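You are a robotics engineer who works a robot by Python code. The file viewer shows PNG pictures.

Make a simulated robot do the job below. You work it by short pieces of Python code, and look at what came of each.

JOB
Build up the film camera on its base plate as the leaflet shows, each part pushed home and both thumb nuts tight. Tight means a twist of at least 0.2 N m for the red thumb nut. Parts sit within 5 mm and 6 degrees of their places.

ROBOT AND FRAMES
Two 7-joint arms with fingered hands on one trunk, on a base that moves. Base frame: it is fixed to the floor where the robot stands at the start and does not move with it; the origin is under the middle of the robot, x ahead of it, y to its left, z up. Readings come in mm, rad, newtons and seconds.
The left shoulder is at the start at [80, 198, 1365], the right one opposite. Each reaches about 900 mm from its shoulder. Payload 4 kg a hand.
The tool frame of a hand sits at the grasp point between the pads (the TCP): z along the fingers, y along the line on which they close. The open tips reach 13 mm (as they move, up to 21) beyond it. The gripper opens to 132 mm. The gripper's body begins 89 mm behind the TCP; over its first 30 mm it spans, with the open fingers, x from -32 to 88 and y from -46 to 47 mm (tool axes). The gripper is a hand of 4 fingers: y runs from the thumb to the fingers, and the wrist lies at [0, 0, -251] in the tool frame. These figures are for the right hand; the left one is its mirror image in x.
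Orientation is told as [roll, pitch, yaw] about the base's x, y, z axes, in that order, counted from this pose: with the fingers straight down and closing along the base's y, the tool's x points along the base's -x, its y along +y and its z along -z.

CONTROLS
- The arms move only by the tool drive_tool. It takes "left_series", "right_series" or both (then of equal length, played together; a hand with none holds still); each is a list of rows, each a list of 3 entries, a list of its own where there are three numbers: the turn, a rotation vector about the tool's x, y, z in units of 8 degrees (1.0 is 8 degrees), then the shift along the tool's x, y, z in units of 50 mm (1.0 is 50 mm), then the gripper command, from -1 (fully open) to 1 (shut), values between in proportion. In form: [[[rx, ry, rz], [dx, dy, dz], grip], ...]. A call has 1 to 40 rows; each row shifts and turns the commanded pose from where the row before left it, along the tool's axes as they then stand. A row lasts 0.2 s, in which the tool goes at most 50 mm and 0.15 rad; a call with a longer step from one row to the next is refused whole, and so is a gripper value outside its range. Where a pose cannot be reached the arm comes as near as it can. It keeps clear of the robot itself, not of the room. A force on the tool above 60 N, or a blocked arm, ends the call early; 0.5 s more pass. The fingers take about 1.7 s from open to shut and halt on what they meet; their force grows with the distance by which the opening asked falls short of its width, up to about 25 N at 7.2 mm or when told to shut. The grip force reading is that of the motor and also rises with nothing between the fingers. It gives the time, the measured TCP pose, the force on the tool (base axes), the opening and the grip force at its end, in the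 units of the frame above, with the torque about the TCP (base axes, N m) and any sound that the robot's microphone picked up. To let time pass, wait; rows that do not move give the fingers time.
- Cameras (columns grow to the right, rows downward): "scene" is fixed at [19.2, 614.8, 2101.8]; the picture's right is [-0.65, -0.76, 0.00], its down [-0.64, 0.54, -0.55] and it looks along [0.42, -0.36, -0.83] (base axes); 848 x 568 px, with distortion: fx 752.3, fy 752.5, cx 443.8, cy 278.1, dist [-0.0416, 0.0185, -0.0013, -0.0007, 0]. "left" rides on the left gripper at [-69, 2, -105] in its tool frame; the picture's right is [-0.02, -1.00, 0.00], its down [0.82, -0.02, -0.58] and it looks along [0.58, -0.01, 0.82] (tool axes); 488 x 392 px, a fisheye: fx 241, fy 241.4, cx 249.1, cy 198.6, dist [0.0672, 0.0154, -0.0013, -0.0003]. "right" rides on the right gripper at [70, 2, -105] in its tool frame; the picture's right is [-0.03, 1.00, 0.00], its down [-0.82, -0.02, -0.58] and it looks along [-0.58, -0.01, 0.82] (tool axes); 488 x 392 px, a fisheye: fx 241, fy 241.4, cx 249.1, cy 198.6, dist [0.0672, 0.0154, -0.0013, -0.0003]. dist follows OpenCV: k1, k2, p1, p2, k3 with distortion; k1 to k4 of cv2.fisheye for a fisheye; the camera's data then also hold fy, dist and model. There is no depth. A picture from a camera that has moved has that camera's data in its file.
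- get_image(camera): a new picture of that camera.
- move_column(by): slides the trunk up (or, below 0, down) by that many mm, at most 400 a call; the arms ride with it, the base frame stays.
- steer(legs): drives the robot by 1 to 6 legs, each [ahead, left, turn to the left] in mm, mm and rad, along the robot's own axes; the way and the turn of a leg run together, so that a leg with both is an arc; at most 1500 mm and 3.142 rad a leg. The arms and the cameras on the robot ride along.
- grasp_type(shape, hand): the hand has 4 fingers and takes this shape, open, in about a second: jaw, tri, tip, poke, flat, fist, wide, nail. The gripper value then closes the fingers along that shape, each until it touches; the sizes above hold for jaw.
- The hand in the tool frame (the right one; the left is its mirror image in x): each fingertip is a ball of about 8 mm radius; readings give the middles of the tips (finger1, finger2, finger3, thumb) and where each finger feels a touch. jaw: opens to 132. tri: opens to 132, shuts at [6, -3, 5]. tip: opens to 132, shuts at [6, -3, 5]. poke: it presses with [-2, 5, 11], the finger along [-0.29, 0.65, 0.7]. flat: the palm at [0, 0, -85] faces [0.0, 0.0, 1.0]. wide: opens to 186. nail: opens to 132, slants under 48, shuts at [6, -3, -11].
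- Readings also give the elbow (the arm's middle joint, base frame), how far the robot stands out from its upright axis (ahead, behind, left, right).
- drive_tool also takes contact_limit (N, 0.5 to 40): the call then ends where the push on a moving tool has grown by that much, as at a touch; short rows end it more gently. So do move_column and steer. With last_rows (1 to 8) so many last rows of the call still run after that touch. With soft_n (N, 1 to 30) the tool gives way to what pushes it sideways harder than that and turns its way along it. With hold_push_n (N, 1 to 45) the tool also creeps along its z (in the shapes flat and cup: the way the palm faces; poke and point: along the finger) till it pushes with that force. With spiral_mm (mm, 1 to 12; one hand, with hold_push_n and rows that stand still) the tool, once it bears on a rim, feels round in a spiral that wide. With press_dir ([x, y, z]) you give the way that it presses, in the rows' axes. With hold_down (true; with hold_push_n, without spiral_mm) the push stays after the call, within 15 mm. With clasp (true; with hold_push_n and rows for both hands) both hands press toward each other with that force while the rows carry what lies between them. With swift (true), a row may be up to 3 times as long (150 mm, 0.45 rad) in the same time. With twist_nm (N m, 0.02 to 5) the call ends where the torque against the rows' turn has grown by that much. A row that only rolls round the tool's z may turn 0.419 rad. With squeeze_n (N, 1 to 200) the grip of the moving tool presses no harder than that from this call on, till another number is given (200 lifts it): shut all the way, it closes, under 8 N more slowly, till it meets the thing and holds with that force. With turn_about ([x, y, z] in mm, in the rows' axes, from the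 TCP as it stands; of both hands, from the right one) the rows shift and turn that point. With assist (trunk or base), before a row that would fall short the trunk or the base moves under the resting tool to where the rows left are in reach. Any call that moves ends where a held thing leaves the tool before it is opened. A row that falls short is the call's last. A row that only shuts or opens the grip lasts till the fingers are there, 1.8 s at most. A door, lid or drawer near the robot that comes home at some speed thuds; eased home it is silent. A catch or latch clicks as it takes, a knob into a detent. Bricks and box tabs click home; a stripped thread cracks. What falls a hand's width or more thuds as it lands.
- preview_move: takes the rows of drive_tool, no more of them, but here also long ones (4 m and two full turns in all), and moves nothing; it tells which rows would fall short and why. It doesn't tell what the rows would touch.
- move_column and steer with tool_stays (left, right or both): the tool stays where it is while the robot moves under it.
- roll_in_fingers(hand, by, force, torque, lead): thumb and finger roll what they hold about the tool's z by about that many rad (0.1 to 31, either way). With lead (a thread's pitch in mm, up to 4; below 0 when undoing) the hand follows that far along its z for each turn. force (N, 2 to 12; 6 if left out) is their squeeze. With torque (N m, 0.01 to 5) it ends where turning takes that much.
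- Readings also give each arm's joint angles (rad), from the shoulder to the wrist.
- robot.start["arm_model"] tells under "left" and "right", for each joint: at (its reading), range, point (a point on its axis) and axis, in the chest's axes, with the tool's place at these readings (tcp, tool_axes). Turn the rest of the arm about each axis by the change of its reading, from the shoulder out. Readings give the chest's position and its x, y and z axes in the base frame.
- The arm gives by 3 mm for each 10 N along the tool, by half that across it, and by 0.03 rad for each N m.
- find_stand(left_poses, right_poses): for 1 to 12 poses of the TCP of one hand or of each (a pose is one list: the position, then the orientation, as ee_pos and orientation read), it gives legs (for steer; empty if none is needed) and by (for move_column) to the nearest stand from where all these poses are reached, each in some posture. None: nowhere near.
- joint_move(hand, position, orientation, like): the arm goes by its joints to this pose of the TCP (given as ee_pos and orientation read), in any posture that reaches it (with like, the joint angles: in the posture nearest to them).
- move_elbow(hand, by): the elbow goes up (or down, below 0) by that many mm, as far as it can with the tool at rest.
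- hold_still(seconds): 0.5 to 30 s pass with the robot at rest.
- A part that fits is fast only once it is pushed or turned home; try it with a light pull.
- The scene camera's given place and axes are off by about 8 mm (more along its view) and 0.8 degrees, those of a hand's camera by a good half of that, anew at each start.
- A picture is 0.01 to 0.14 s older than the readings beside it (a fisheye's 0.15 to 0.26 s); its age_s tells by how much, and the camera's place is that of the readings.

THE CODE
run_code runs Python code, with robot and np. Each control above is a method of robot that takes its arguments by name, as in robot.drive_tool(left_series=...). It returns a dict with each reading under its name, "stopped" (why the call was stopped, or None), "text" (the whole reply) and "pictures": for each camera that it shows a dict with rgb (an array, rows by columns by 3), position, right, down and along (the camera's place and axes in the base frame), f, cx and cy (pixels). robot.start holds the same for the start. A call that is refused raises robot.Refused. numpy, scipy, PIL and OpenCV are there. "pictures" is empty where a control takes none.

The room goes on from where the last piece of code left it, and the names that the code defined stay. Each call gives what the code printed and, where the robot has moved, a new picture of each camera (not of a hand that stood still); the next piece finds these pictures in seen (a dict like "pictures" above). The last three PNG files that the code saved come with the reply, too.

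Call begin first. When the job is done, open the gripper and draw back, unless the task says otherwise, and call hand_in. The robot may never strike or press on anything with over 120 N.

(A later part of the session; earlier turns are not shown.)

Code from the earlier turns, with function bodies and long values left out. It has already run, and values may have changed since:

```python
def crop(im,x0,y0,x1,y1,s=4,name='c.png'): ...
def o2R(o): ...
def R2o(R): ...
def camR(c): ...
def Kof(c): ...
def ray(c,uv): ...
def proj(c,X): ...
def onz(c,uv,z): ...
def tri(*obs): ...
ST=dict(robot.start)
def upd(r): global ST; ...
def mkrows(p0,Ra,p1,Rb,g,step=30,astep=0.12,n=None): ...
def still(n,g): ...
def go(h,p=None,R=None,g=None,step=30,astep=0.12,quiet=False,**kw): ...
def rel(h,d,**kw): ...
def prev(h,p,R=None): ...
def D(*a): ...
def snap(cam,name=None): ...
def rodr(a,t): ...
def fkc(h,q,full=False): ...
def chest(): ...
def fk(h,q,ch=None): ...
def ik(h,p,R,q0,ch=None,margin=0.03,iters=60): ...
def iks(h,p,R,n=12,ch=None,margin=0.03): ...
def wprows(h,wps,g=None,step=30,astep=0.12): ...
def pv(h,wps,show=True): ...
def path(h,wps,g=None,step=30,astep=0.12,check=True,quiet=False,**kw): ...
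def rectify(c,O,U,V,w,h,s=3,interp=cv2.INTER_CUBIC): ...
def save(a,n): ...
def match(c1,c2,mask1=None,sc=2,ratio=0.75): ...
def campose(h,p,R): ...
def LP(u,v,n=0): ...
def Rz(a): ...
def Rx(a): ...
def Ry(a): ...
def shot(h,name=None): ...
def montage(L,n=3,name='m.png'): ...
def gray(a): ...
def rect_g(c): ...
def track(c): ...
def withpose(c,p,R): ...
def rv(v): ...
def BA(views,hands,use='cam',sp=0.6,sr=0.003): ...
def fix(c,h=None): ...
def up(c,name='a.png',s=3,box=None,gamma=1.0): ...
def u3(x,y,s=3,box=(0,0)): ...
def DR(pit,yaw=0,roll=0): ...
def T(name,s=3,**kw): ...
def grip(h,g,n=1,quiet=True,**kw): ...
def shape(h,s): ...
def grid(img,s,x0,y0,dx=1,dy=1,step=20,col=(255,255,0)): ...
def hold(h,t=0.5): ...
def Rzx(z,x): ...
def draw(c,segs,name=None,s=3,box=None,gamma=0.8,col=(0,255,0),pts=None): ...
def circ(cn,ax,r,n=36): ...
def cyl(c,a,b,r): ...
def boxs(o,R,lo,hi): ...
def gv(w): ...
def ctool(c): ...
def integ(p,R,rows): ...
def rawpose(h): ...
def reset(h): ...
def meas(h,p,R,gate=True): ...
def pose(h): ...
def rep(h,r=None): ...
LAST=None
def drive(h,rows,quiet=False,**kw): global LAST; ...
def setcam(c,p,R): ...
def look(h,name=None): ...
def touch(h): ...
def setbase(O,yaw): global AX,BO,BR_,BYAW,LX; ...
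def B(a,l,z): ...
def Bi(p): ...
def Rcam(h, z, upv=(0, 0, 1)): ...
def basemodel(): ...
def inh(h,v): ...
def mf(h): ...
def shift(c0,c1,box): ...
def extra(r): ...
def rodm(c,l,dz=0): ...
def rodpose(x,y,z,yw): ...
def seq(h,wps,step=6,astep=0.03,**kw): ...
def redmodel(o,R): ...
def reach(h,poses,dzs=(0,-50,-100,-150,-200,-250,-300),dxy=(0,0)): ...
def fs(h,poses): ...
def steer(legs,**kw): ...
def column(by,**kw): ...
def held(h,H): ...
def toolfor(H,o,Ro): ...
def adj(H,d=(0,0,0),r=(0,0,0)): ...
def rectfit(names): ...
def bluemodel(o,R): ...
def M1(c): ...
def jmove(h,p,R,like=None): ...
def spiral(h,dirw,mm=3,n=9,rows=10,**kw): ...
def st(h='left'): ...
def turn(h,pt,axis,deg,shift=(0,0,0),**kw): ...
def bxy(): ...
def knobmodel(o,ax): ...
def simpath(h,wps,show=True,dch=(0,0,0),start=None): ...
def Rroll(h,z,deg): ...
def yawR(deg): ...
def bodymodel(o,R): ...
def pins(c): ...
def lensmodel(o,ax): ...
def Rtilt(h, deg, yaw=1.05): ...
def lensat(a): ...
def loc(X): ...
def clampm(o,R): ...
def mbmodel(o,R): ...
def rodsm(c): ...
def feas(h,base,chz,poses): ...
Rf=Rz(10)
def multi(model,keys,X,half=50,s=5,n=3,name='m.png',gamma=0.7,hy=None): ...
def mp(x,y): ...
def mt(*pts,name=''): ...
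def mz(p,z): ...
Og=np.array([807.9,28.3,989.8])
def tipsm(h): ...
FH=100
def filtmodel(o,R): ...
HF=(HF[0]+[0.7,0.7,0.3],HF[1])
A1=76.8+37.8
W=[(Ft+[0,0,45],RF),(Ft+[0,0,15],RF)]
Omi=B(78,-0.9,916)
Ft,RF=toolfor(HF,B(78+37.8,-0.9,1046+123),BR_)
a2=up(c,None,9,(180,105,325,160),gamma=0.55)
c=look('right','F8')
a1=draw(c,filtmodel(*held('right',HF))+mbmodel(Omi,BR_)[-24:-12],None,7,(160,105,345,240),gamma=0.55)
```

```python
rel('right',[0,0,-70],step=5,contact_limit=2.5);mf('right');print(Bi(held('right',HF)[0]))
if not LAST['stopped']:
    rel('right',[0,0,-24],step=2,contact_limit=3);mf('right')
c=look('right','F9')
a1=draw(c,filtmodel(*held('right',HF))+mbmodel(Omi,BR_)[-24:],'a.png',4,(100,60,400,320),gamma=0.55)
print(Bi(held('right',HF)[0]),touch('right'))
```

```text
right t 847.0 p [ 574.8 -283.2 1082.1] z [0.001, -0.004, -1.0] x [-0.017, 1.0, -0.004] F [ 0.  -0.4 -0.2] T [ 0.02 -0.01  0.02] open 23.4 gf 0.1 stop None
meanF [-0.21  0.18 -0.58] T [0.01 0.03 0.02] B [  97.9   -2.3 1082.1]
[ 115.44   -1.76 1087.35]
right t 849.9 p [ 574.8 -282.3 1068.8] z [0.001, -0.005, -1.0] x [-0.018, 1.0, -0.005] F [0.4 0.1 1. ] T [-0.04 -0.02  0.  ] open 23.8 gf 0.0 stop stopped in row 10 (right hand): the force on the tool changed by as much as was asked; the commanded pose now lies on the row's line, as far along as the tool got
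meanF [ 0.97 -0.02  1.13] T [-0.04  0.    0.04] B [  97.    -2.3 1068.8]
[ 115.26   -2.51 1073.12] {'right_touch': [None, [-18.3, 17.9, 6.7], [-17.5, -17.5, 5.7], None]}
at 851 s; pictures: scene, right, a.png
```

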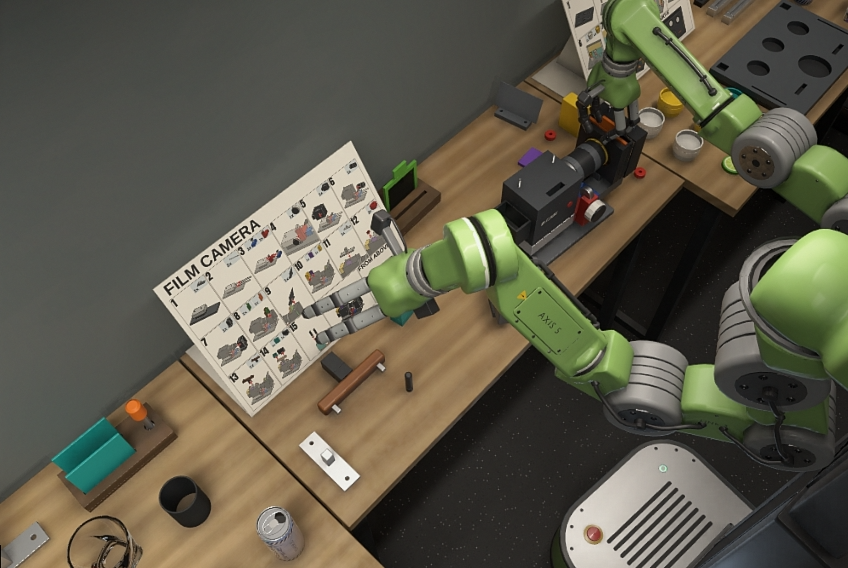

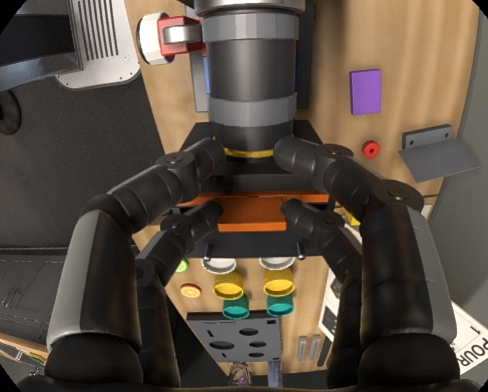

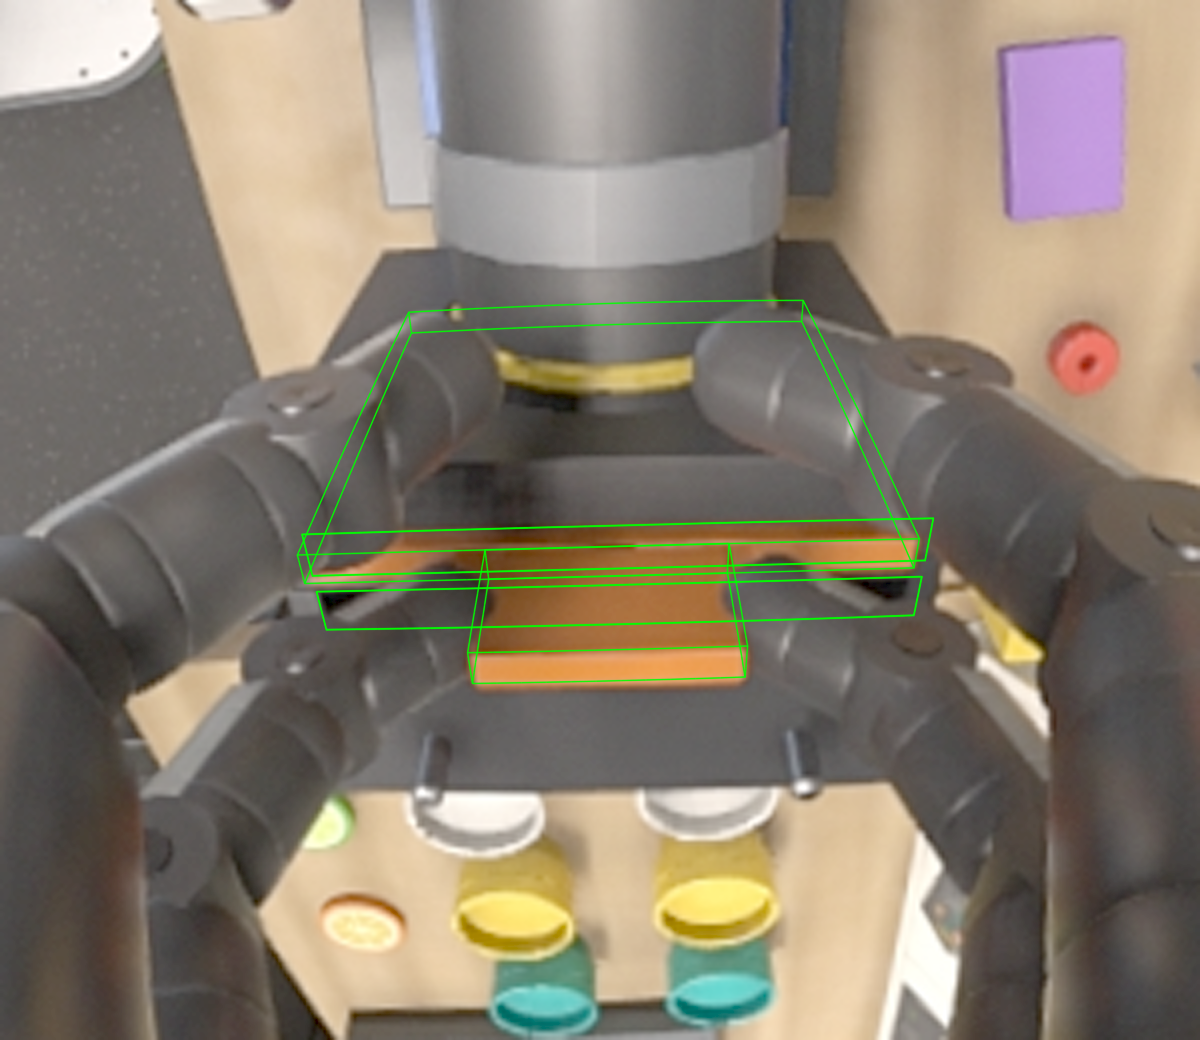

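```python
rel('right',[0,0,-5],step=1.5,contact_limit=8);mf('right')
rel('right',[0,0,1],quiet=True)
grip('right',gv(56));grip('right',gv(56),2)
rel('right',[0,0,50],step=10)
c=look('right','F10')
Foi=B(115.5,-2,1073.5)
draw(c,filtmodel(Foi,BR_)+mbmodel(Omi,BR_)[-24:],'a.png',5,(130,90,370,260),gamma=0.55)
```

```text
right t 852.2 p [ 574.8 -283.  1065.1] z [0.005, -0.01, -1.0] x [-0.019, 1.0, -0.01] F [ 1.  -0.7  6.9] T [-0.1   0.02 -0.03] open 23.9 gf 0.2 stop None
meanF [ 0.1  -0.02  7.06] T [-0.13 -0.01  0.03] B [  97.7   -2.3 1065.1]
right t 858.1 p [ 574.9 -282.8 1116.3] z [0.001, -0.005, -1.0] x [-0.017, 1.0, -0.005] F [-0.1  0.5 -0.5] T [0.01 0.02 0.02] open 55.0 gf 0.1 stop None
at 859 s; pictures: scene, right, a.png
```

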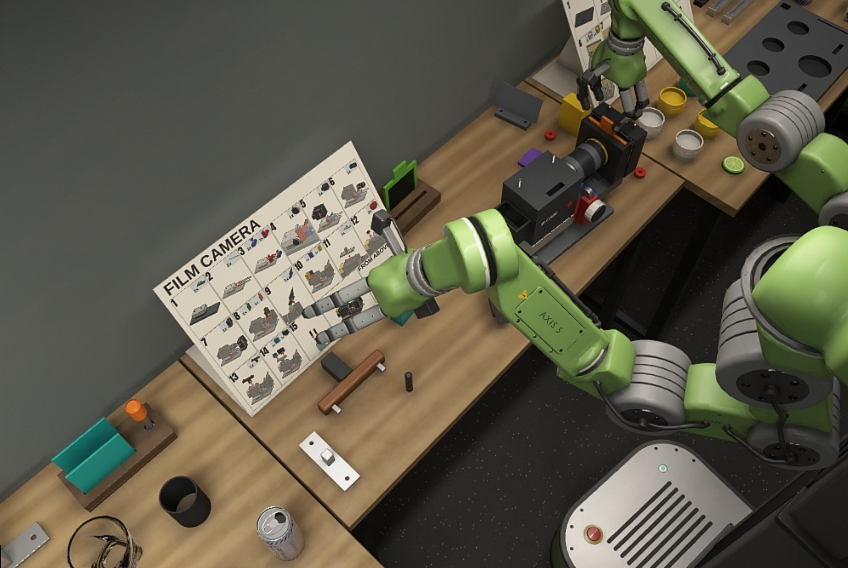

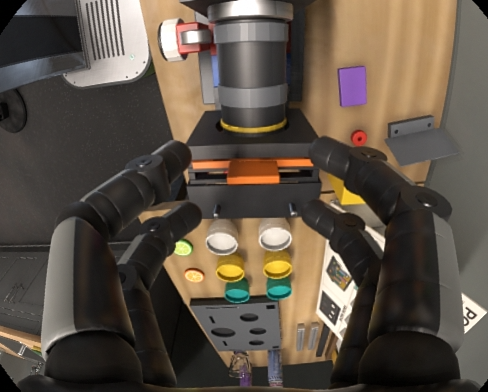

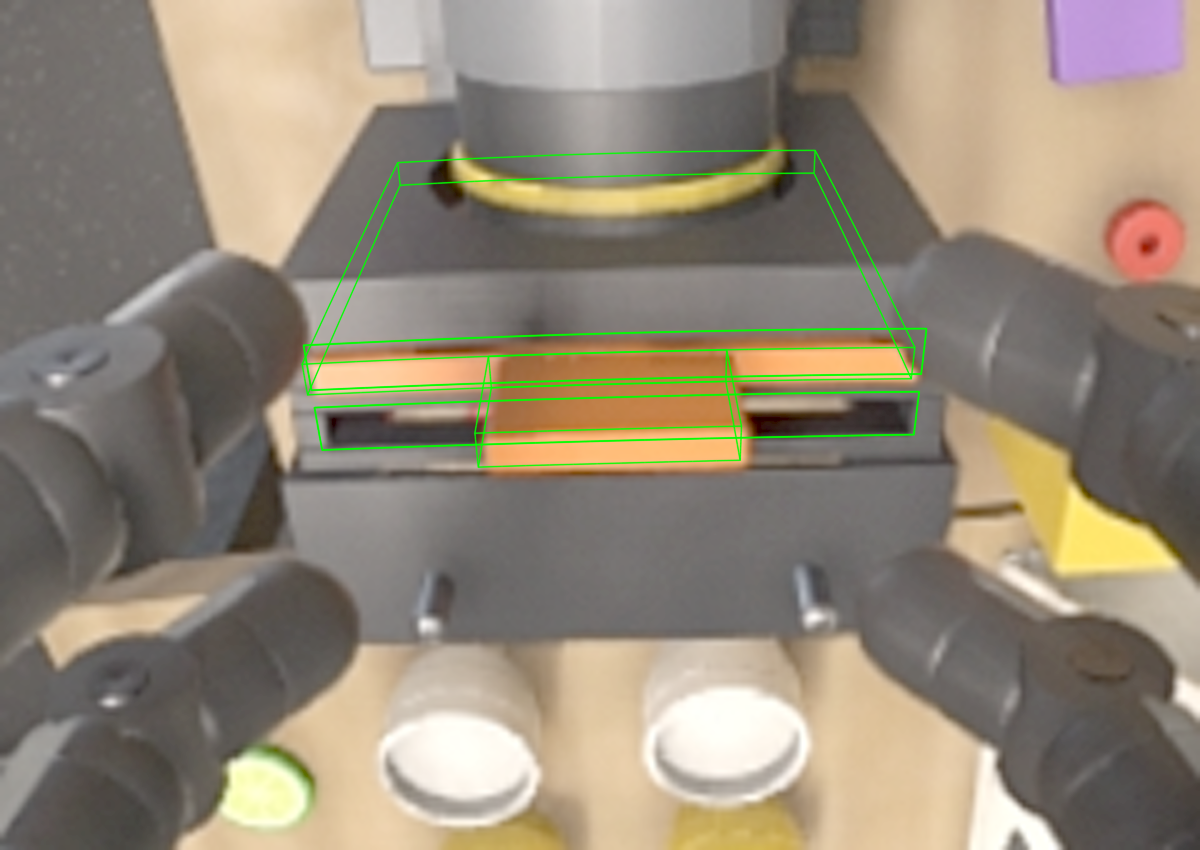

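```python
path('right',[((570,-260,1150),D(0,0,-60)),((550,-170,1150),D(0,0,0))])
steer([[195,160,0]])
Rg=D(0,0,10);Pg=Og+Rg[:,0]*18.2+[0,0,-5.5]
path('right',[(Pg+[-20,0,90],Rg),(Pg+[0,0,45],Rg)])
c0=look('right','F11')
go('right',Pg,Rg,step=8,contact_limit=3)
c=look('right','F12')
multi(filtmodel(Og,Rf),[c0,c],Og+[5,0,-25],half=110,hy=100,s=3,n=2,gamma=0.7)
```

```text
right t 862.4 p [ 550.1 -170.4 1149.1] z [0.001, 0.001, -1.0] x [-1.0, 0.003, -0.001] F [-0.6  0.4 -0.6] T [-0.01  0.02 -0.01] open 55.0 gf 0.1 stop None
base [176.2, 57.3, -0.021] chest [186.8, 69.3, 1422.4] stop None
left t 864.1 p [ 683.   508.7 1242.3] z [0.561, 0.299, -0.772] x [-0.824, 0.11, -0.556] F [-0.4  0.2 -0.3] T [0.01 0.04 0.  ] open 130.6 gf 0.0 stop None
right t 864.1 p [ 753.6  -13.4 1145.1] z [-0.003, -0.003, -1.0] x [-1.0, 0.006, 0.003] F [ 1.2  0.9 -0.1] T [0. 0. 0.] open 55.0 gf 0.1 stop None
right t 865.6 p [ 786.4   25.2 1033. ] z [0.0, 0.002, -1.0] x [-0.985, -0.174, -0.001] F [-0.3  0.1 -0.3] T [ 0.02  0.02 -0.01] open 55.0 gf 0.2 stop None
right t 868.5 p [790.   24.7 984.5] z [0.0, 0.001, -1.0] x [-0.985, -0.174, -0.0] F [ 0.4 -0.2 -0.6] T [ 0.    0.01 -0.01] open 55.0 gf 0.0 stop None
at 869 s; pictures: scene, right, left, m.png
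```

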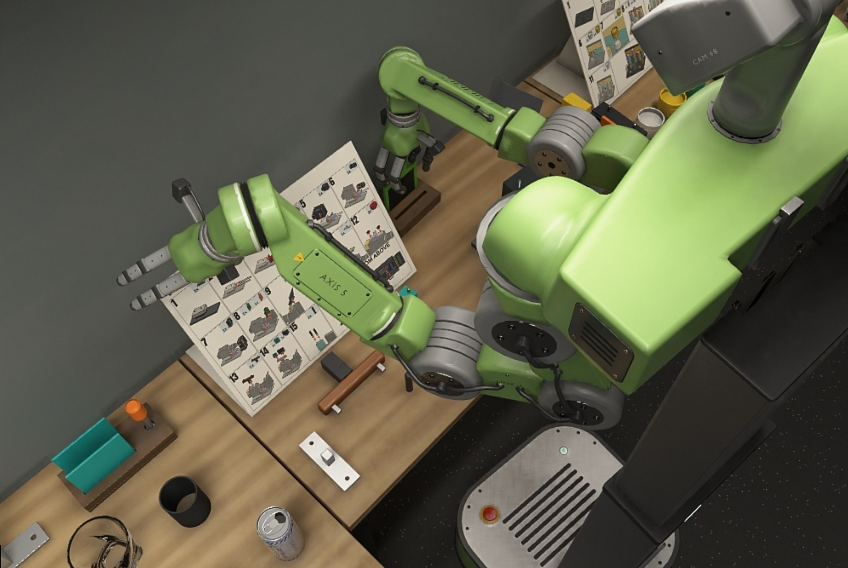

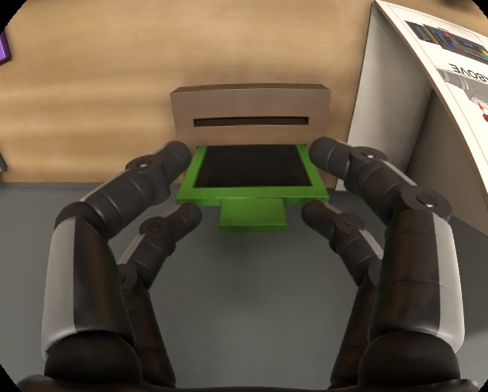

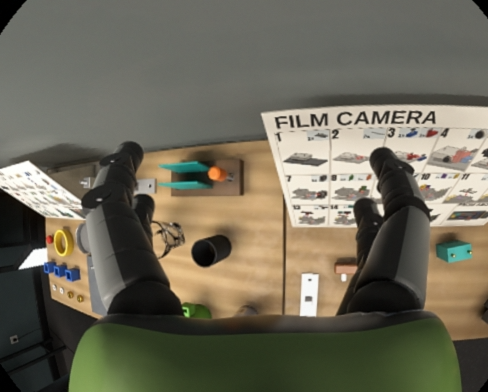

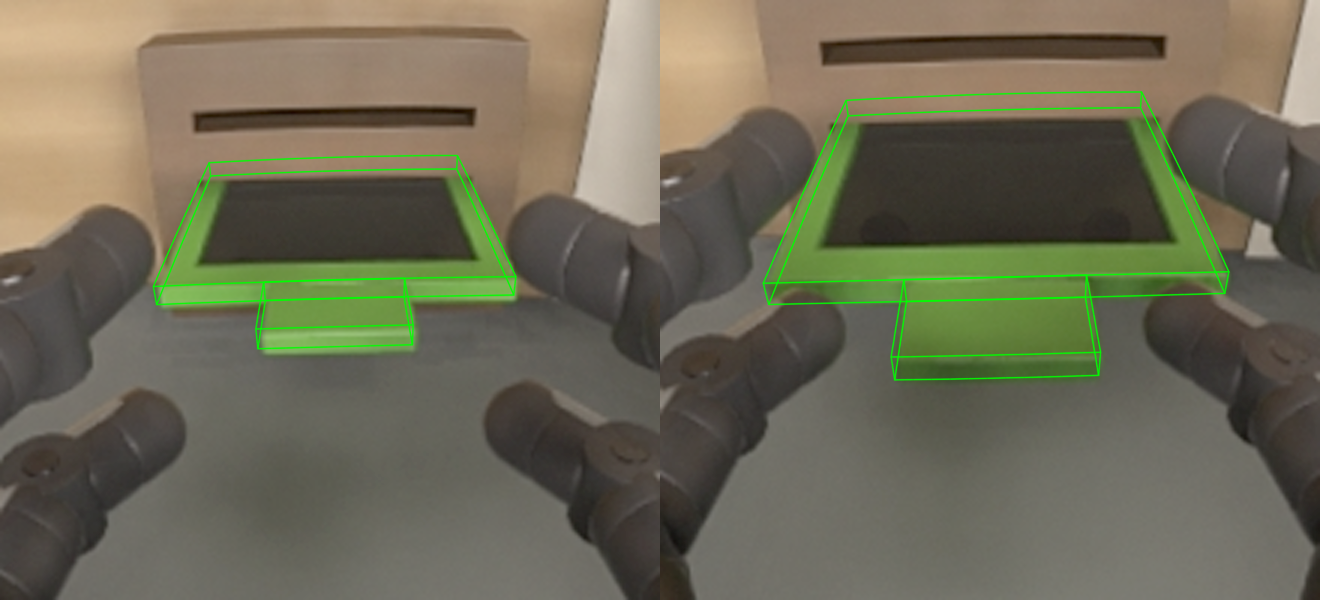

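```python
Og=Og+[0.7,0.3,0]
go('right',Og+Rg[:,0]*18.1+[0,0,-5.5],Rg)
grip('right',gv(28),squeeze_n=7);grip('right',gv(28),2);grip('right',gv(23),3,quiet=False,squeeze_n=10)
print(ST['right_fingertips'],touch('right'))
p,R=pose('right');HF=(R.T@(Og-p),R.T@Rf);print(HF[0])
rel('right',[0,0,40],step=4,contact_limit=3);mf('right')
rel('right',[-35,-5,40],step=8)
c=look('right','F13');print(ST['right_fingertips'],touch('right'))
draw(c,filtmodel(*held('right',HF)),'a.png',6,(150,110,350,260))
```

```text
right t 869.4 p [790.9  25.1 984.3] z [0.0, 0.001, -1.0] x [-0.985, -0.174, -0.0] F [ 0.8  0.  -0.2] T [ 0.   -0.01 -0.02] open 55.0 gf 0.0 stop None
right t 873.3 p [791.   25.2 984.5] z [0.002, 0.003, -1.0] x [-0.985, -0.174, -0.003] F [-0.5 -0.1  2.2] T [ 0.01 -0.06  0.02] open 23.9 gf 0.1 stop None
[[17.4, 18.8, 5.3], [-18.2, 24.0, 6.6], [-18.5, -24.9, 5.3], [18.2, -18.8, 4.7]] {'right_touch': [None, [-18.1, 18.1, 5.9], [-19.0, -17.7, 6.8], None]}
[-17.93   0.35  -5.23]
right t 875.8 p [ 791.2   25.1 1023.8] z [0.003, 0.002, -1.0] x [-0.985, -0.174, -0.003] F [ 0.3  1.3 -0.6] T [-0.01  0.   -0.02] open 24.0 gf 0.1 stop None
meanF [-0.33 -0.26 -0.2 ] T [ 0.01 -0.02  0.  ] B [-206.4  219.7 1023.8]
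right t 878.3 p [ 756.3   20.3 1063.9] z [0.003, 0.003, -1.0] x [-0.985, -0.174, -0.003] F [ 0.4 -0.3 -0.1] T [ 0.02  0.02 -0.01] open 23.9 gf 0.1 stop None
[[17.4, 18.8, 5.3], [-17.8, 23.5, 6.9], [-18.2, -21.7, 6.5], [18.2, -18.8, 4.7]] {'right_touch': [None, [-18.2, 17.7, 6.2], [-18.8, -17.8, 5.3], None]}
at 879 s; pictures: scene, right, a.png
```

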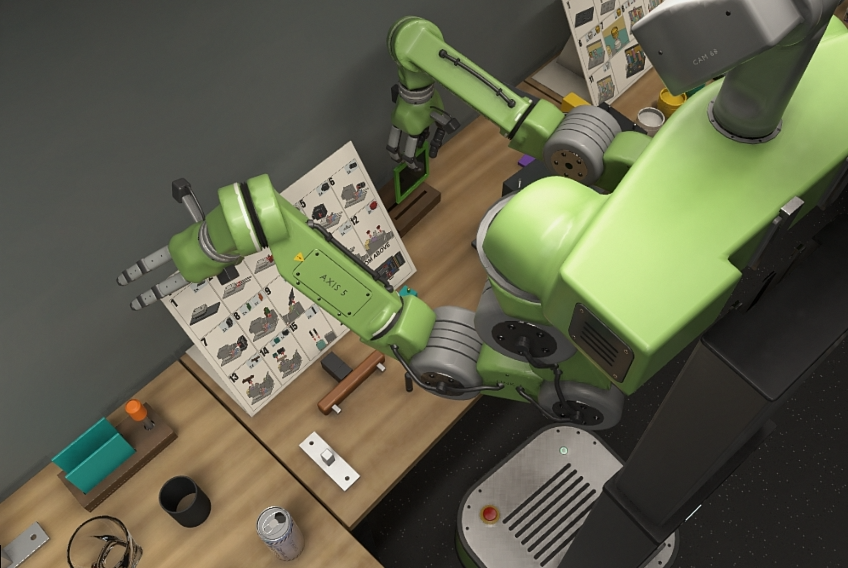

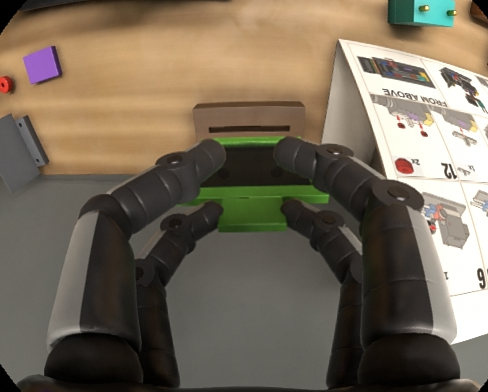

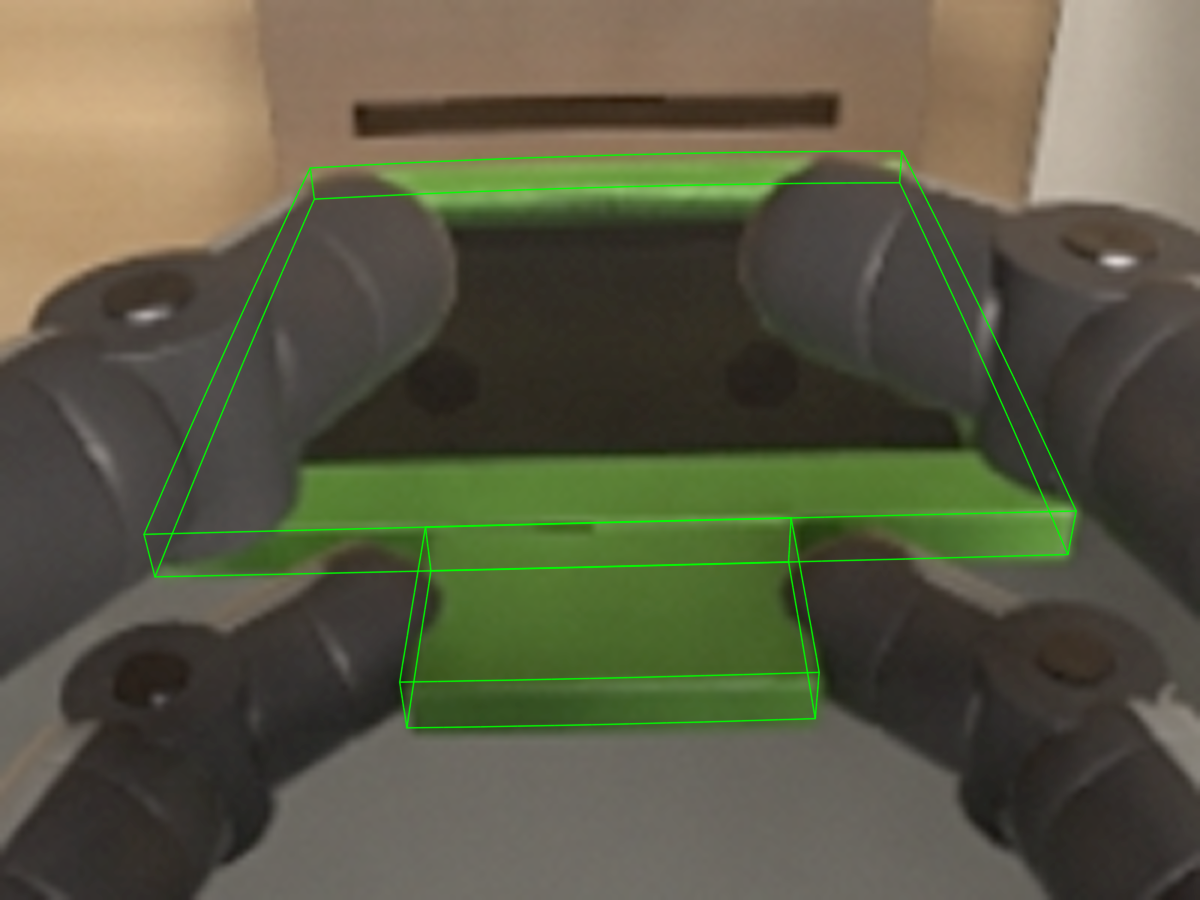

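```python
HF=(HF[0]+[-0.8,1.3,0],HF[1])
W=[((758,10,1218),D(0,0,0)),((762,-10,1218),D(0,0,-60))]
path('right',W,step=20,astep=0.08)
steer([[-200,-160,0]])
Ft,RF=toolfor(HF,B(127,-0.9,1046+123),BR_)
path('right',[(Ft+[0,-5,48],RF),(Ft+[0,0,20],RF)],step=20,astep=0.08)
go('right',Ft+[0,0,4],RF,step=4,contact_limit=2.5)
c=look('right','F14')
a1=draw(c,filtmodel(*held('right',HF))[12:]+mbmodel(Omi,BR_)[-12:],None,9,(180,105,325,160),gamma=0.55)
a2=up(c,None,9,(180,105,325,160),gamma=0.55)
montage([a1,a2],1,'m.png');print(Bi(held('right',HF)[0]))
```

```text
right t 883.7 p [ 762.    -9.9 1217.4] z [-0.003, -0.005, -1.0] x [-0.495, 0.869, -0.003] F [0.7 0.  0. ] T [-0.04 -0.01 -0.01] open 23.9 gf 0.1 stop None
base [-33.6, -97.7, -0.021] chest [-31.2, -96.6, 1410.1] stop None
left t 886.3 p [ 470.4  343.8 1247.4] z [0.567, 0.299, -0.767] x [-0.82, 0.114, -0.561] F [0.1 0.1 0.4] T [ 0.   -0.01  0.03] open 130.6 gf 0.0 stop None
right t 886.3 p [ 551.9 -172.  1218.9] z [0.001, -0.005, -1.0] x [-0.493, 0.87, -0.005] F [ 0.2 -0.3 -1. ] T [0.01 0.   0.02] open 23.9 gf 0.1 stop None
right t 889.4 p [ 576.6 -292.4 1183.5] z [0.0, -0.004, -1.0] x [-0.02, 1.0, -0.004] F [-0.7  0.1 -0.5] T [-0.01  0.03  0.02] open 23.9 gf 0.0 stop None
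right t 890.6 p [ 574.4 -293.5 1167.1] z [0.001, -0.003, -1.0] x [-0.019, 1.0, -0.003] F [0.6 0.8 0.6] T [-0.01  0.02  0.  ] open 23.9 gf 0.0 stop None
[ 127.31   -1.66 1172.06]
at 891 s; pictures: scene, right, left, m.png
```

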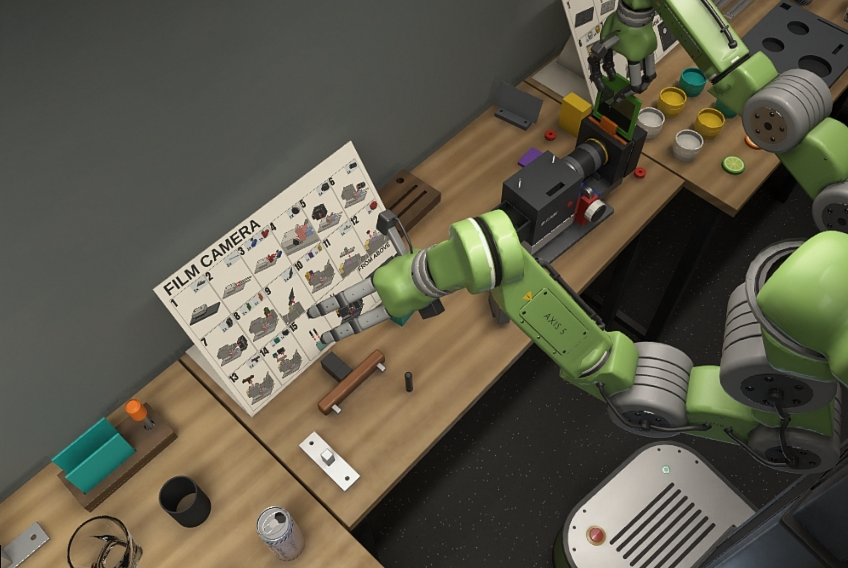

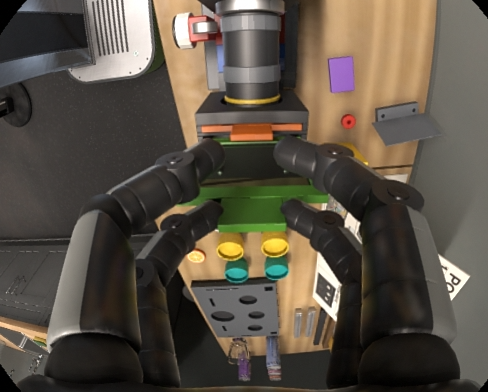

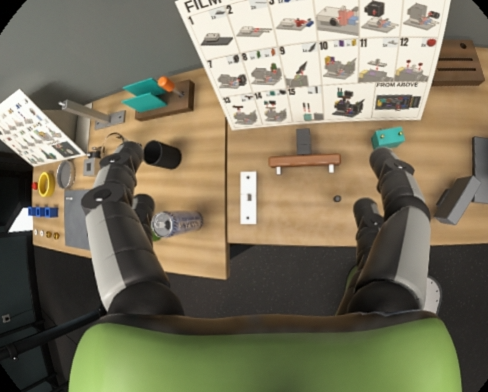

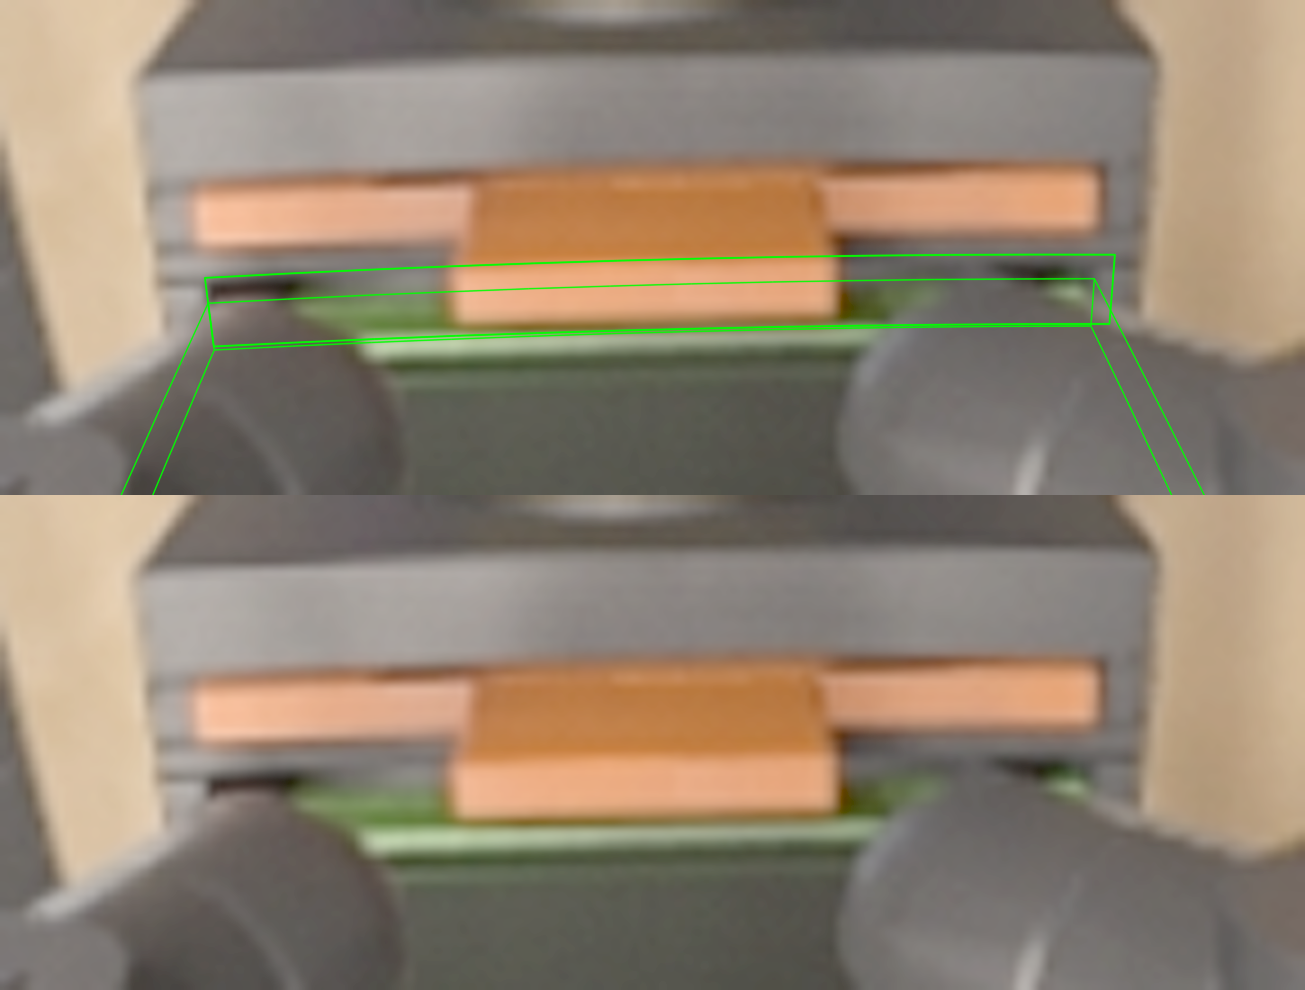

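```python
rel('right',[0,0,-16],step=2,contact_limit=2);mf('right')
if not LAST['stopped']:
    rel('right',[0,0,-66],step=5,contact_limit=2.5);mf('right');print(Bi(held('right',HF)[0]))
if not LAST['stopped']:
    rel('right',[0,0,-24],step=2,contact_limit=3);mf('right')
c=look('right','F15')
a1=draw(c,filtmodel(*held('right',HF)),'a.png',5,(130,90,370,270),gamma=0.55)
print(Bi(held('right',HF)[0]),touch('right'))
```

```text
right t 893.1 p [ 574.1 -293.5 1150.5] z [-0.0, -0.004, -1.0] x [-0.02, 1.0, -0.004] F [-0.2  0.3 -0.2] T [ 0.02 -0.02  0.  ] open 24.2 gf 0.1 stop None
meanF [ 0.32 -0.41 -0.54] T [ 0.04 -0.01  0.01] B [ 108.1   -3.1 1150.5]
right t 896.9 p [ 574.4 -293.6 1084.4] z [-0.0, -0.004, -1.0] x [-0.02, 1.0, -0.004] F [ 0.2 -0.4 -0.8] T [ 0.02 -0.02  0.01] open 24.2 gf 0.0 stop None
meanF [ 0.07 -0.38 -0.89] T [0.03 0.   0.02] B [ 108.3   -2.9 1084.4]
[ 126.99   -1.24 1089.71]
right t 900.2 p [ 575.5 -292.4 1065.5] z [-0.002, -0.006, -1.0] x [-0.021, 1.0, -0.006] F [-0.5 -1.1  1.3] T [-0.04  0.    0.01] open 24.0 gf 0.0 stop stopped in row 12 (right hand): the force on the tool changed by as much as was asked; the commanded pose now lies on the row's line, as far along as the tool got
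meanF [ 0.59 -0.62  0.78] T [-0.03 -0.01 -0.02] B [ 107.1   -1.8 1065.5]
[ 125.91   -0.63 1071.47] {'right_touch': [None, [-17.7, 17.8, 6.0], [-17.1, -18.4, 5.9], None]}
at 901 s; pictures: scene, right, a.png
```

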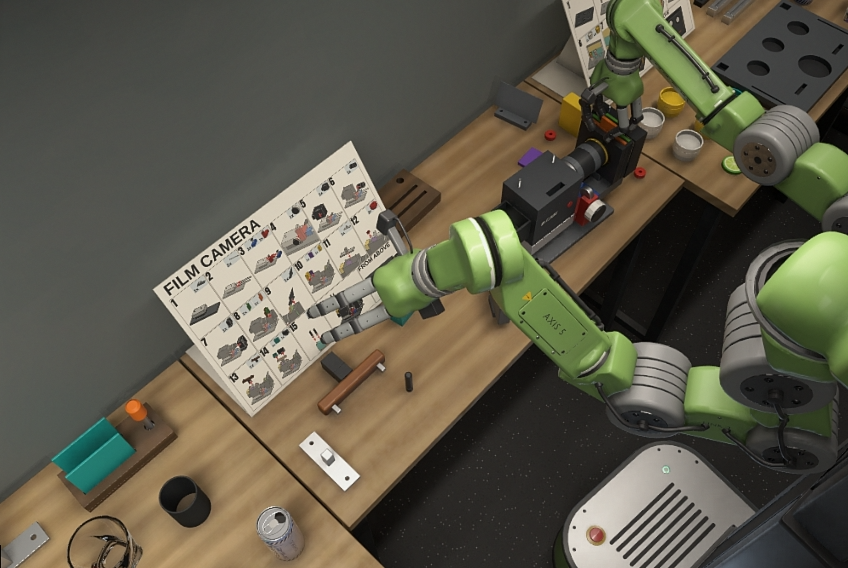

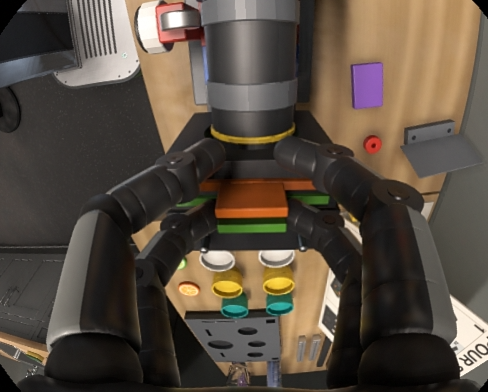

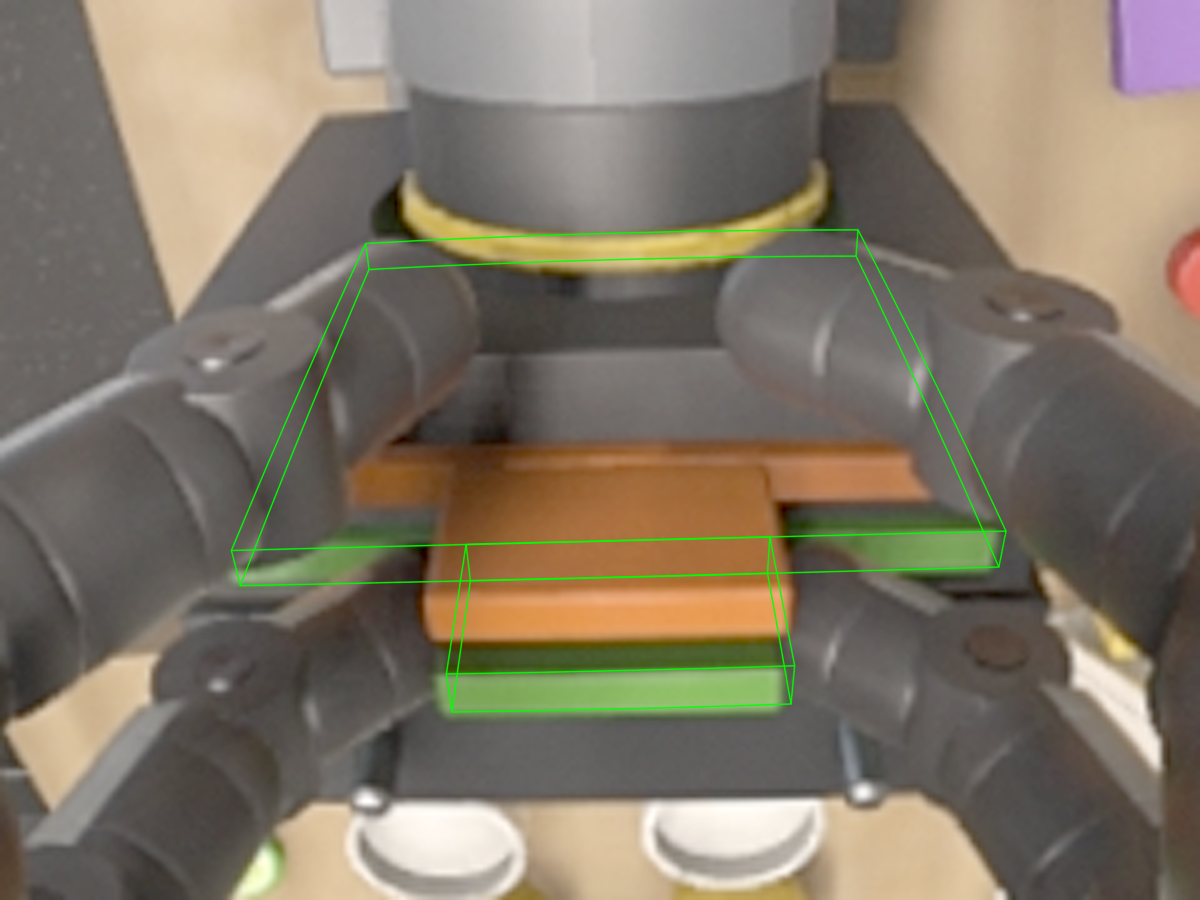

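```python
rel('right',[0,0,-4],step=1.5,contact_limit=7);mf('right')
rel('right',[0,0,1],quiet=True)
grip('right',gv(56),squeeze_n=200);grip('right',gv(56),2)
rel('right',[0,0,45],step=10)
go('right',B(150,0,1115),D(0,0,-89),g=gv(90));grip('right',gv(90),2)
c=look('right','F16')
def mpins(c): return sum([cyl(c,Omi+BR_@[79,l,132],Omi+BR_@[79,l,145],2.5) for l in(-32.3,32.3)],[])
multi(lambda c:mpins(c)+mbmodel(Omi,BR_)[24:36],['F16','F15','F10','MB10'],Omi+BR_@[79,0,135],half=80,hy=45,s=5,n=2,gamma=0.6)
```

```text
right t 902.0 p [ 574.9 -293.4 1064.5] z [0.002, -0.006, -1.0] x [-0.022, 1.0, -0.006] F [ 1.  -0.5  7.8] T [-0.16 -0.03  0.01] open 24.0 gf 0.1 stop None
meanF [-0.22 -0.61  6.41] T [-0.1  -0.01  0.  ] B [ 108.    -2.4 1064.5]
right t 907.5 p [ 574.8 -292.2 1109.2] z [0.007, -0.002, -1.0] x [-0.021, 1.0, -0.002] F [-0.3  0.1 -0.5] T [ 0.   -0.03  0.03] open 55.8 gf 0.0 stop None
right t 908.4 p [ 578.1 -335.7 1114.6] z [-0.001, 0.002, -1.0] x [-0.016, 1.0, 0.002] F [-0.6  0.8  0.2] T [-0.01  0.01  0.02] open 87.0 gf 0.1 stop None
at 909 s; pictures: scene, right, m.png
```

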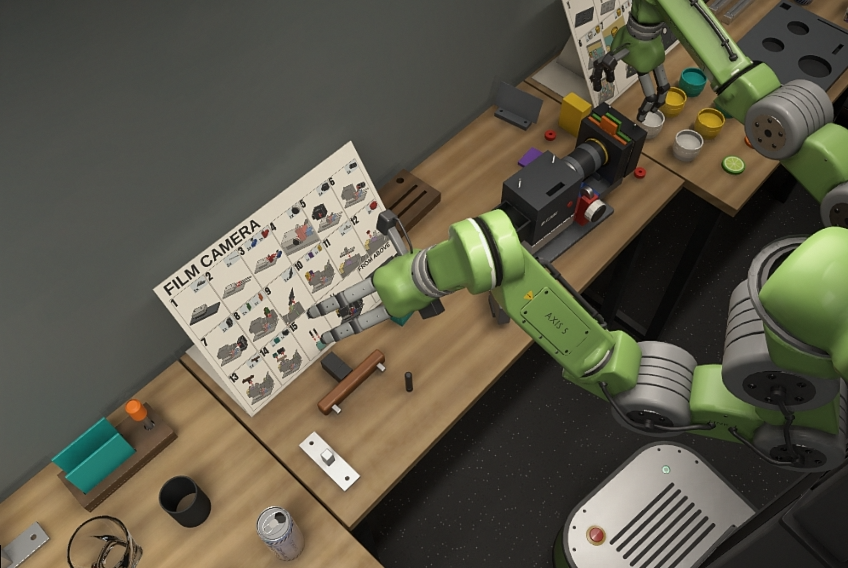

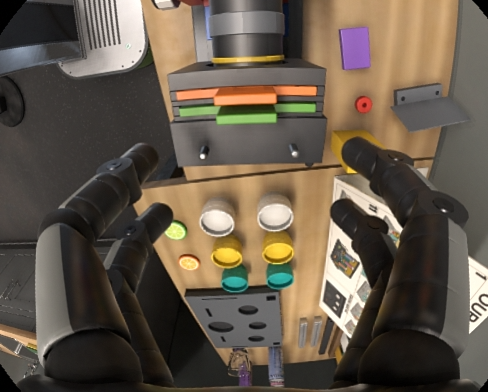

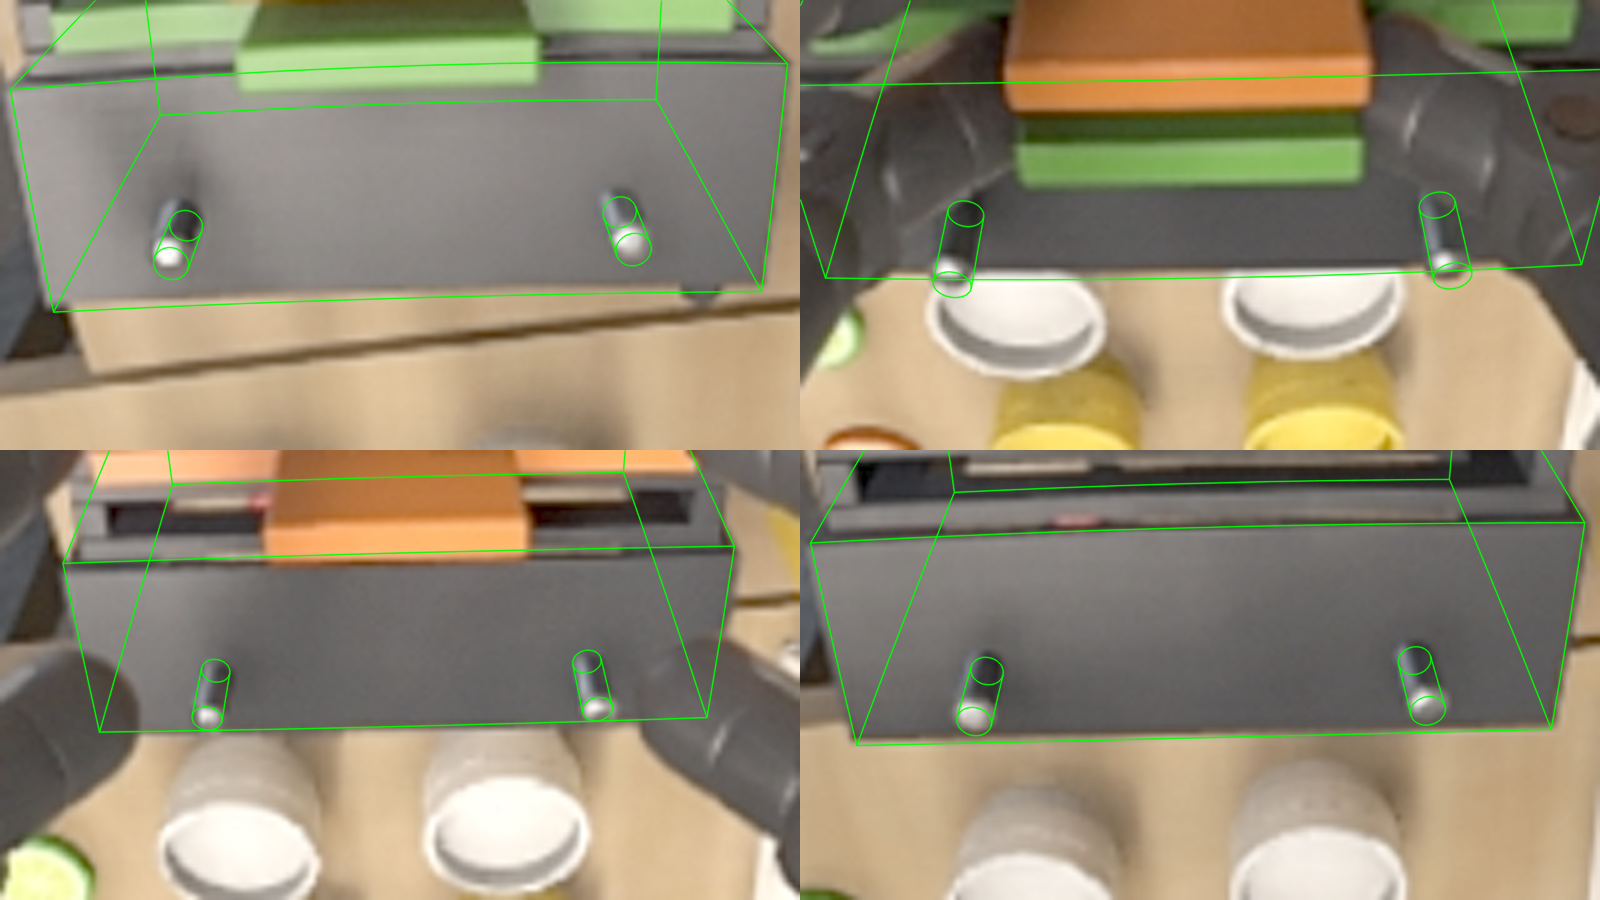

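```python
FP=[B(156,-1.3+l,1047.5) for l in(-32.2,32.2)]
go('right',(520,-300,1125),D(0,0,-75),g=gv(70))
steer([[215,-25,0]])
print(ST['left_elbow'],ST['right_elbow'])
go('right',(790,-290,1010),D(0,0,-75))
c1=look('right','FL1')
go('right',(790,-330,1010),D(0,0,15))
c2=look('right','FL2')
up(c1,'a.png',3,gamma=0.6);up(c2,'b.png',3,gamma=0.6)
```

```text
right t 910.5 p [ 520.4 -299.8 1124.9] z [0.0, -0.001, -1.0] x [-0.258, 0.966, -0.001] F [-0.3 -0.6 -0.1] T [ 0.    0.03 -0.02] open 71.2 gf 0.1 stop None
base [176.2, -124.7, -0.025] chest [182.1, -127.1, 1413.9] stop None
left t 913.0 p [ 683.8  313.  1244.9] z [0.563, 0.297, -0.771] x [-0.823, 0.116, -0.556] F [ 0.  -0.1  0.5] T [ 0.03  0.02 -0.03] open 130.6 gf 0.1 stop None
right t 913.0 p [ 729.3 -330.3 1124.5] z [-0.006, -0.004, -1.0] x [-0.253, 0.967, -0.002] F [-0.1  0.6 -0.5] T [0. 0. 0.] open 69.7 gf 0.0 stop None
[339.3, 119.5, 1230.9] [432.5, -327.5, 1286.5]
right t 914.4 p [ 789.5 -291.4 1009.1] z [0.0, 0.001, -1.0] x [-0.261, 0.965, 0.001] F [-0.6  0.   0.2] T [-0.02 -0.03  0.02] open 69.8 gf 0.1 stop None
right t 918.1 p [ 789.5 -330.2 1010.6] z [-0.001, -0.002, -1.0] x [-0.966, -0.257, 0.002] F [-0.9 -0.3  0.1] T [0.01 0.   0.04] open 69.8 gf 0.0 stop None
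at 919 s; pictures: scene, right, left, a.png, b.png
```

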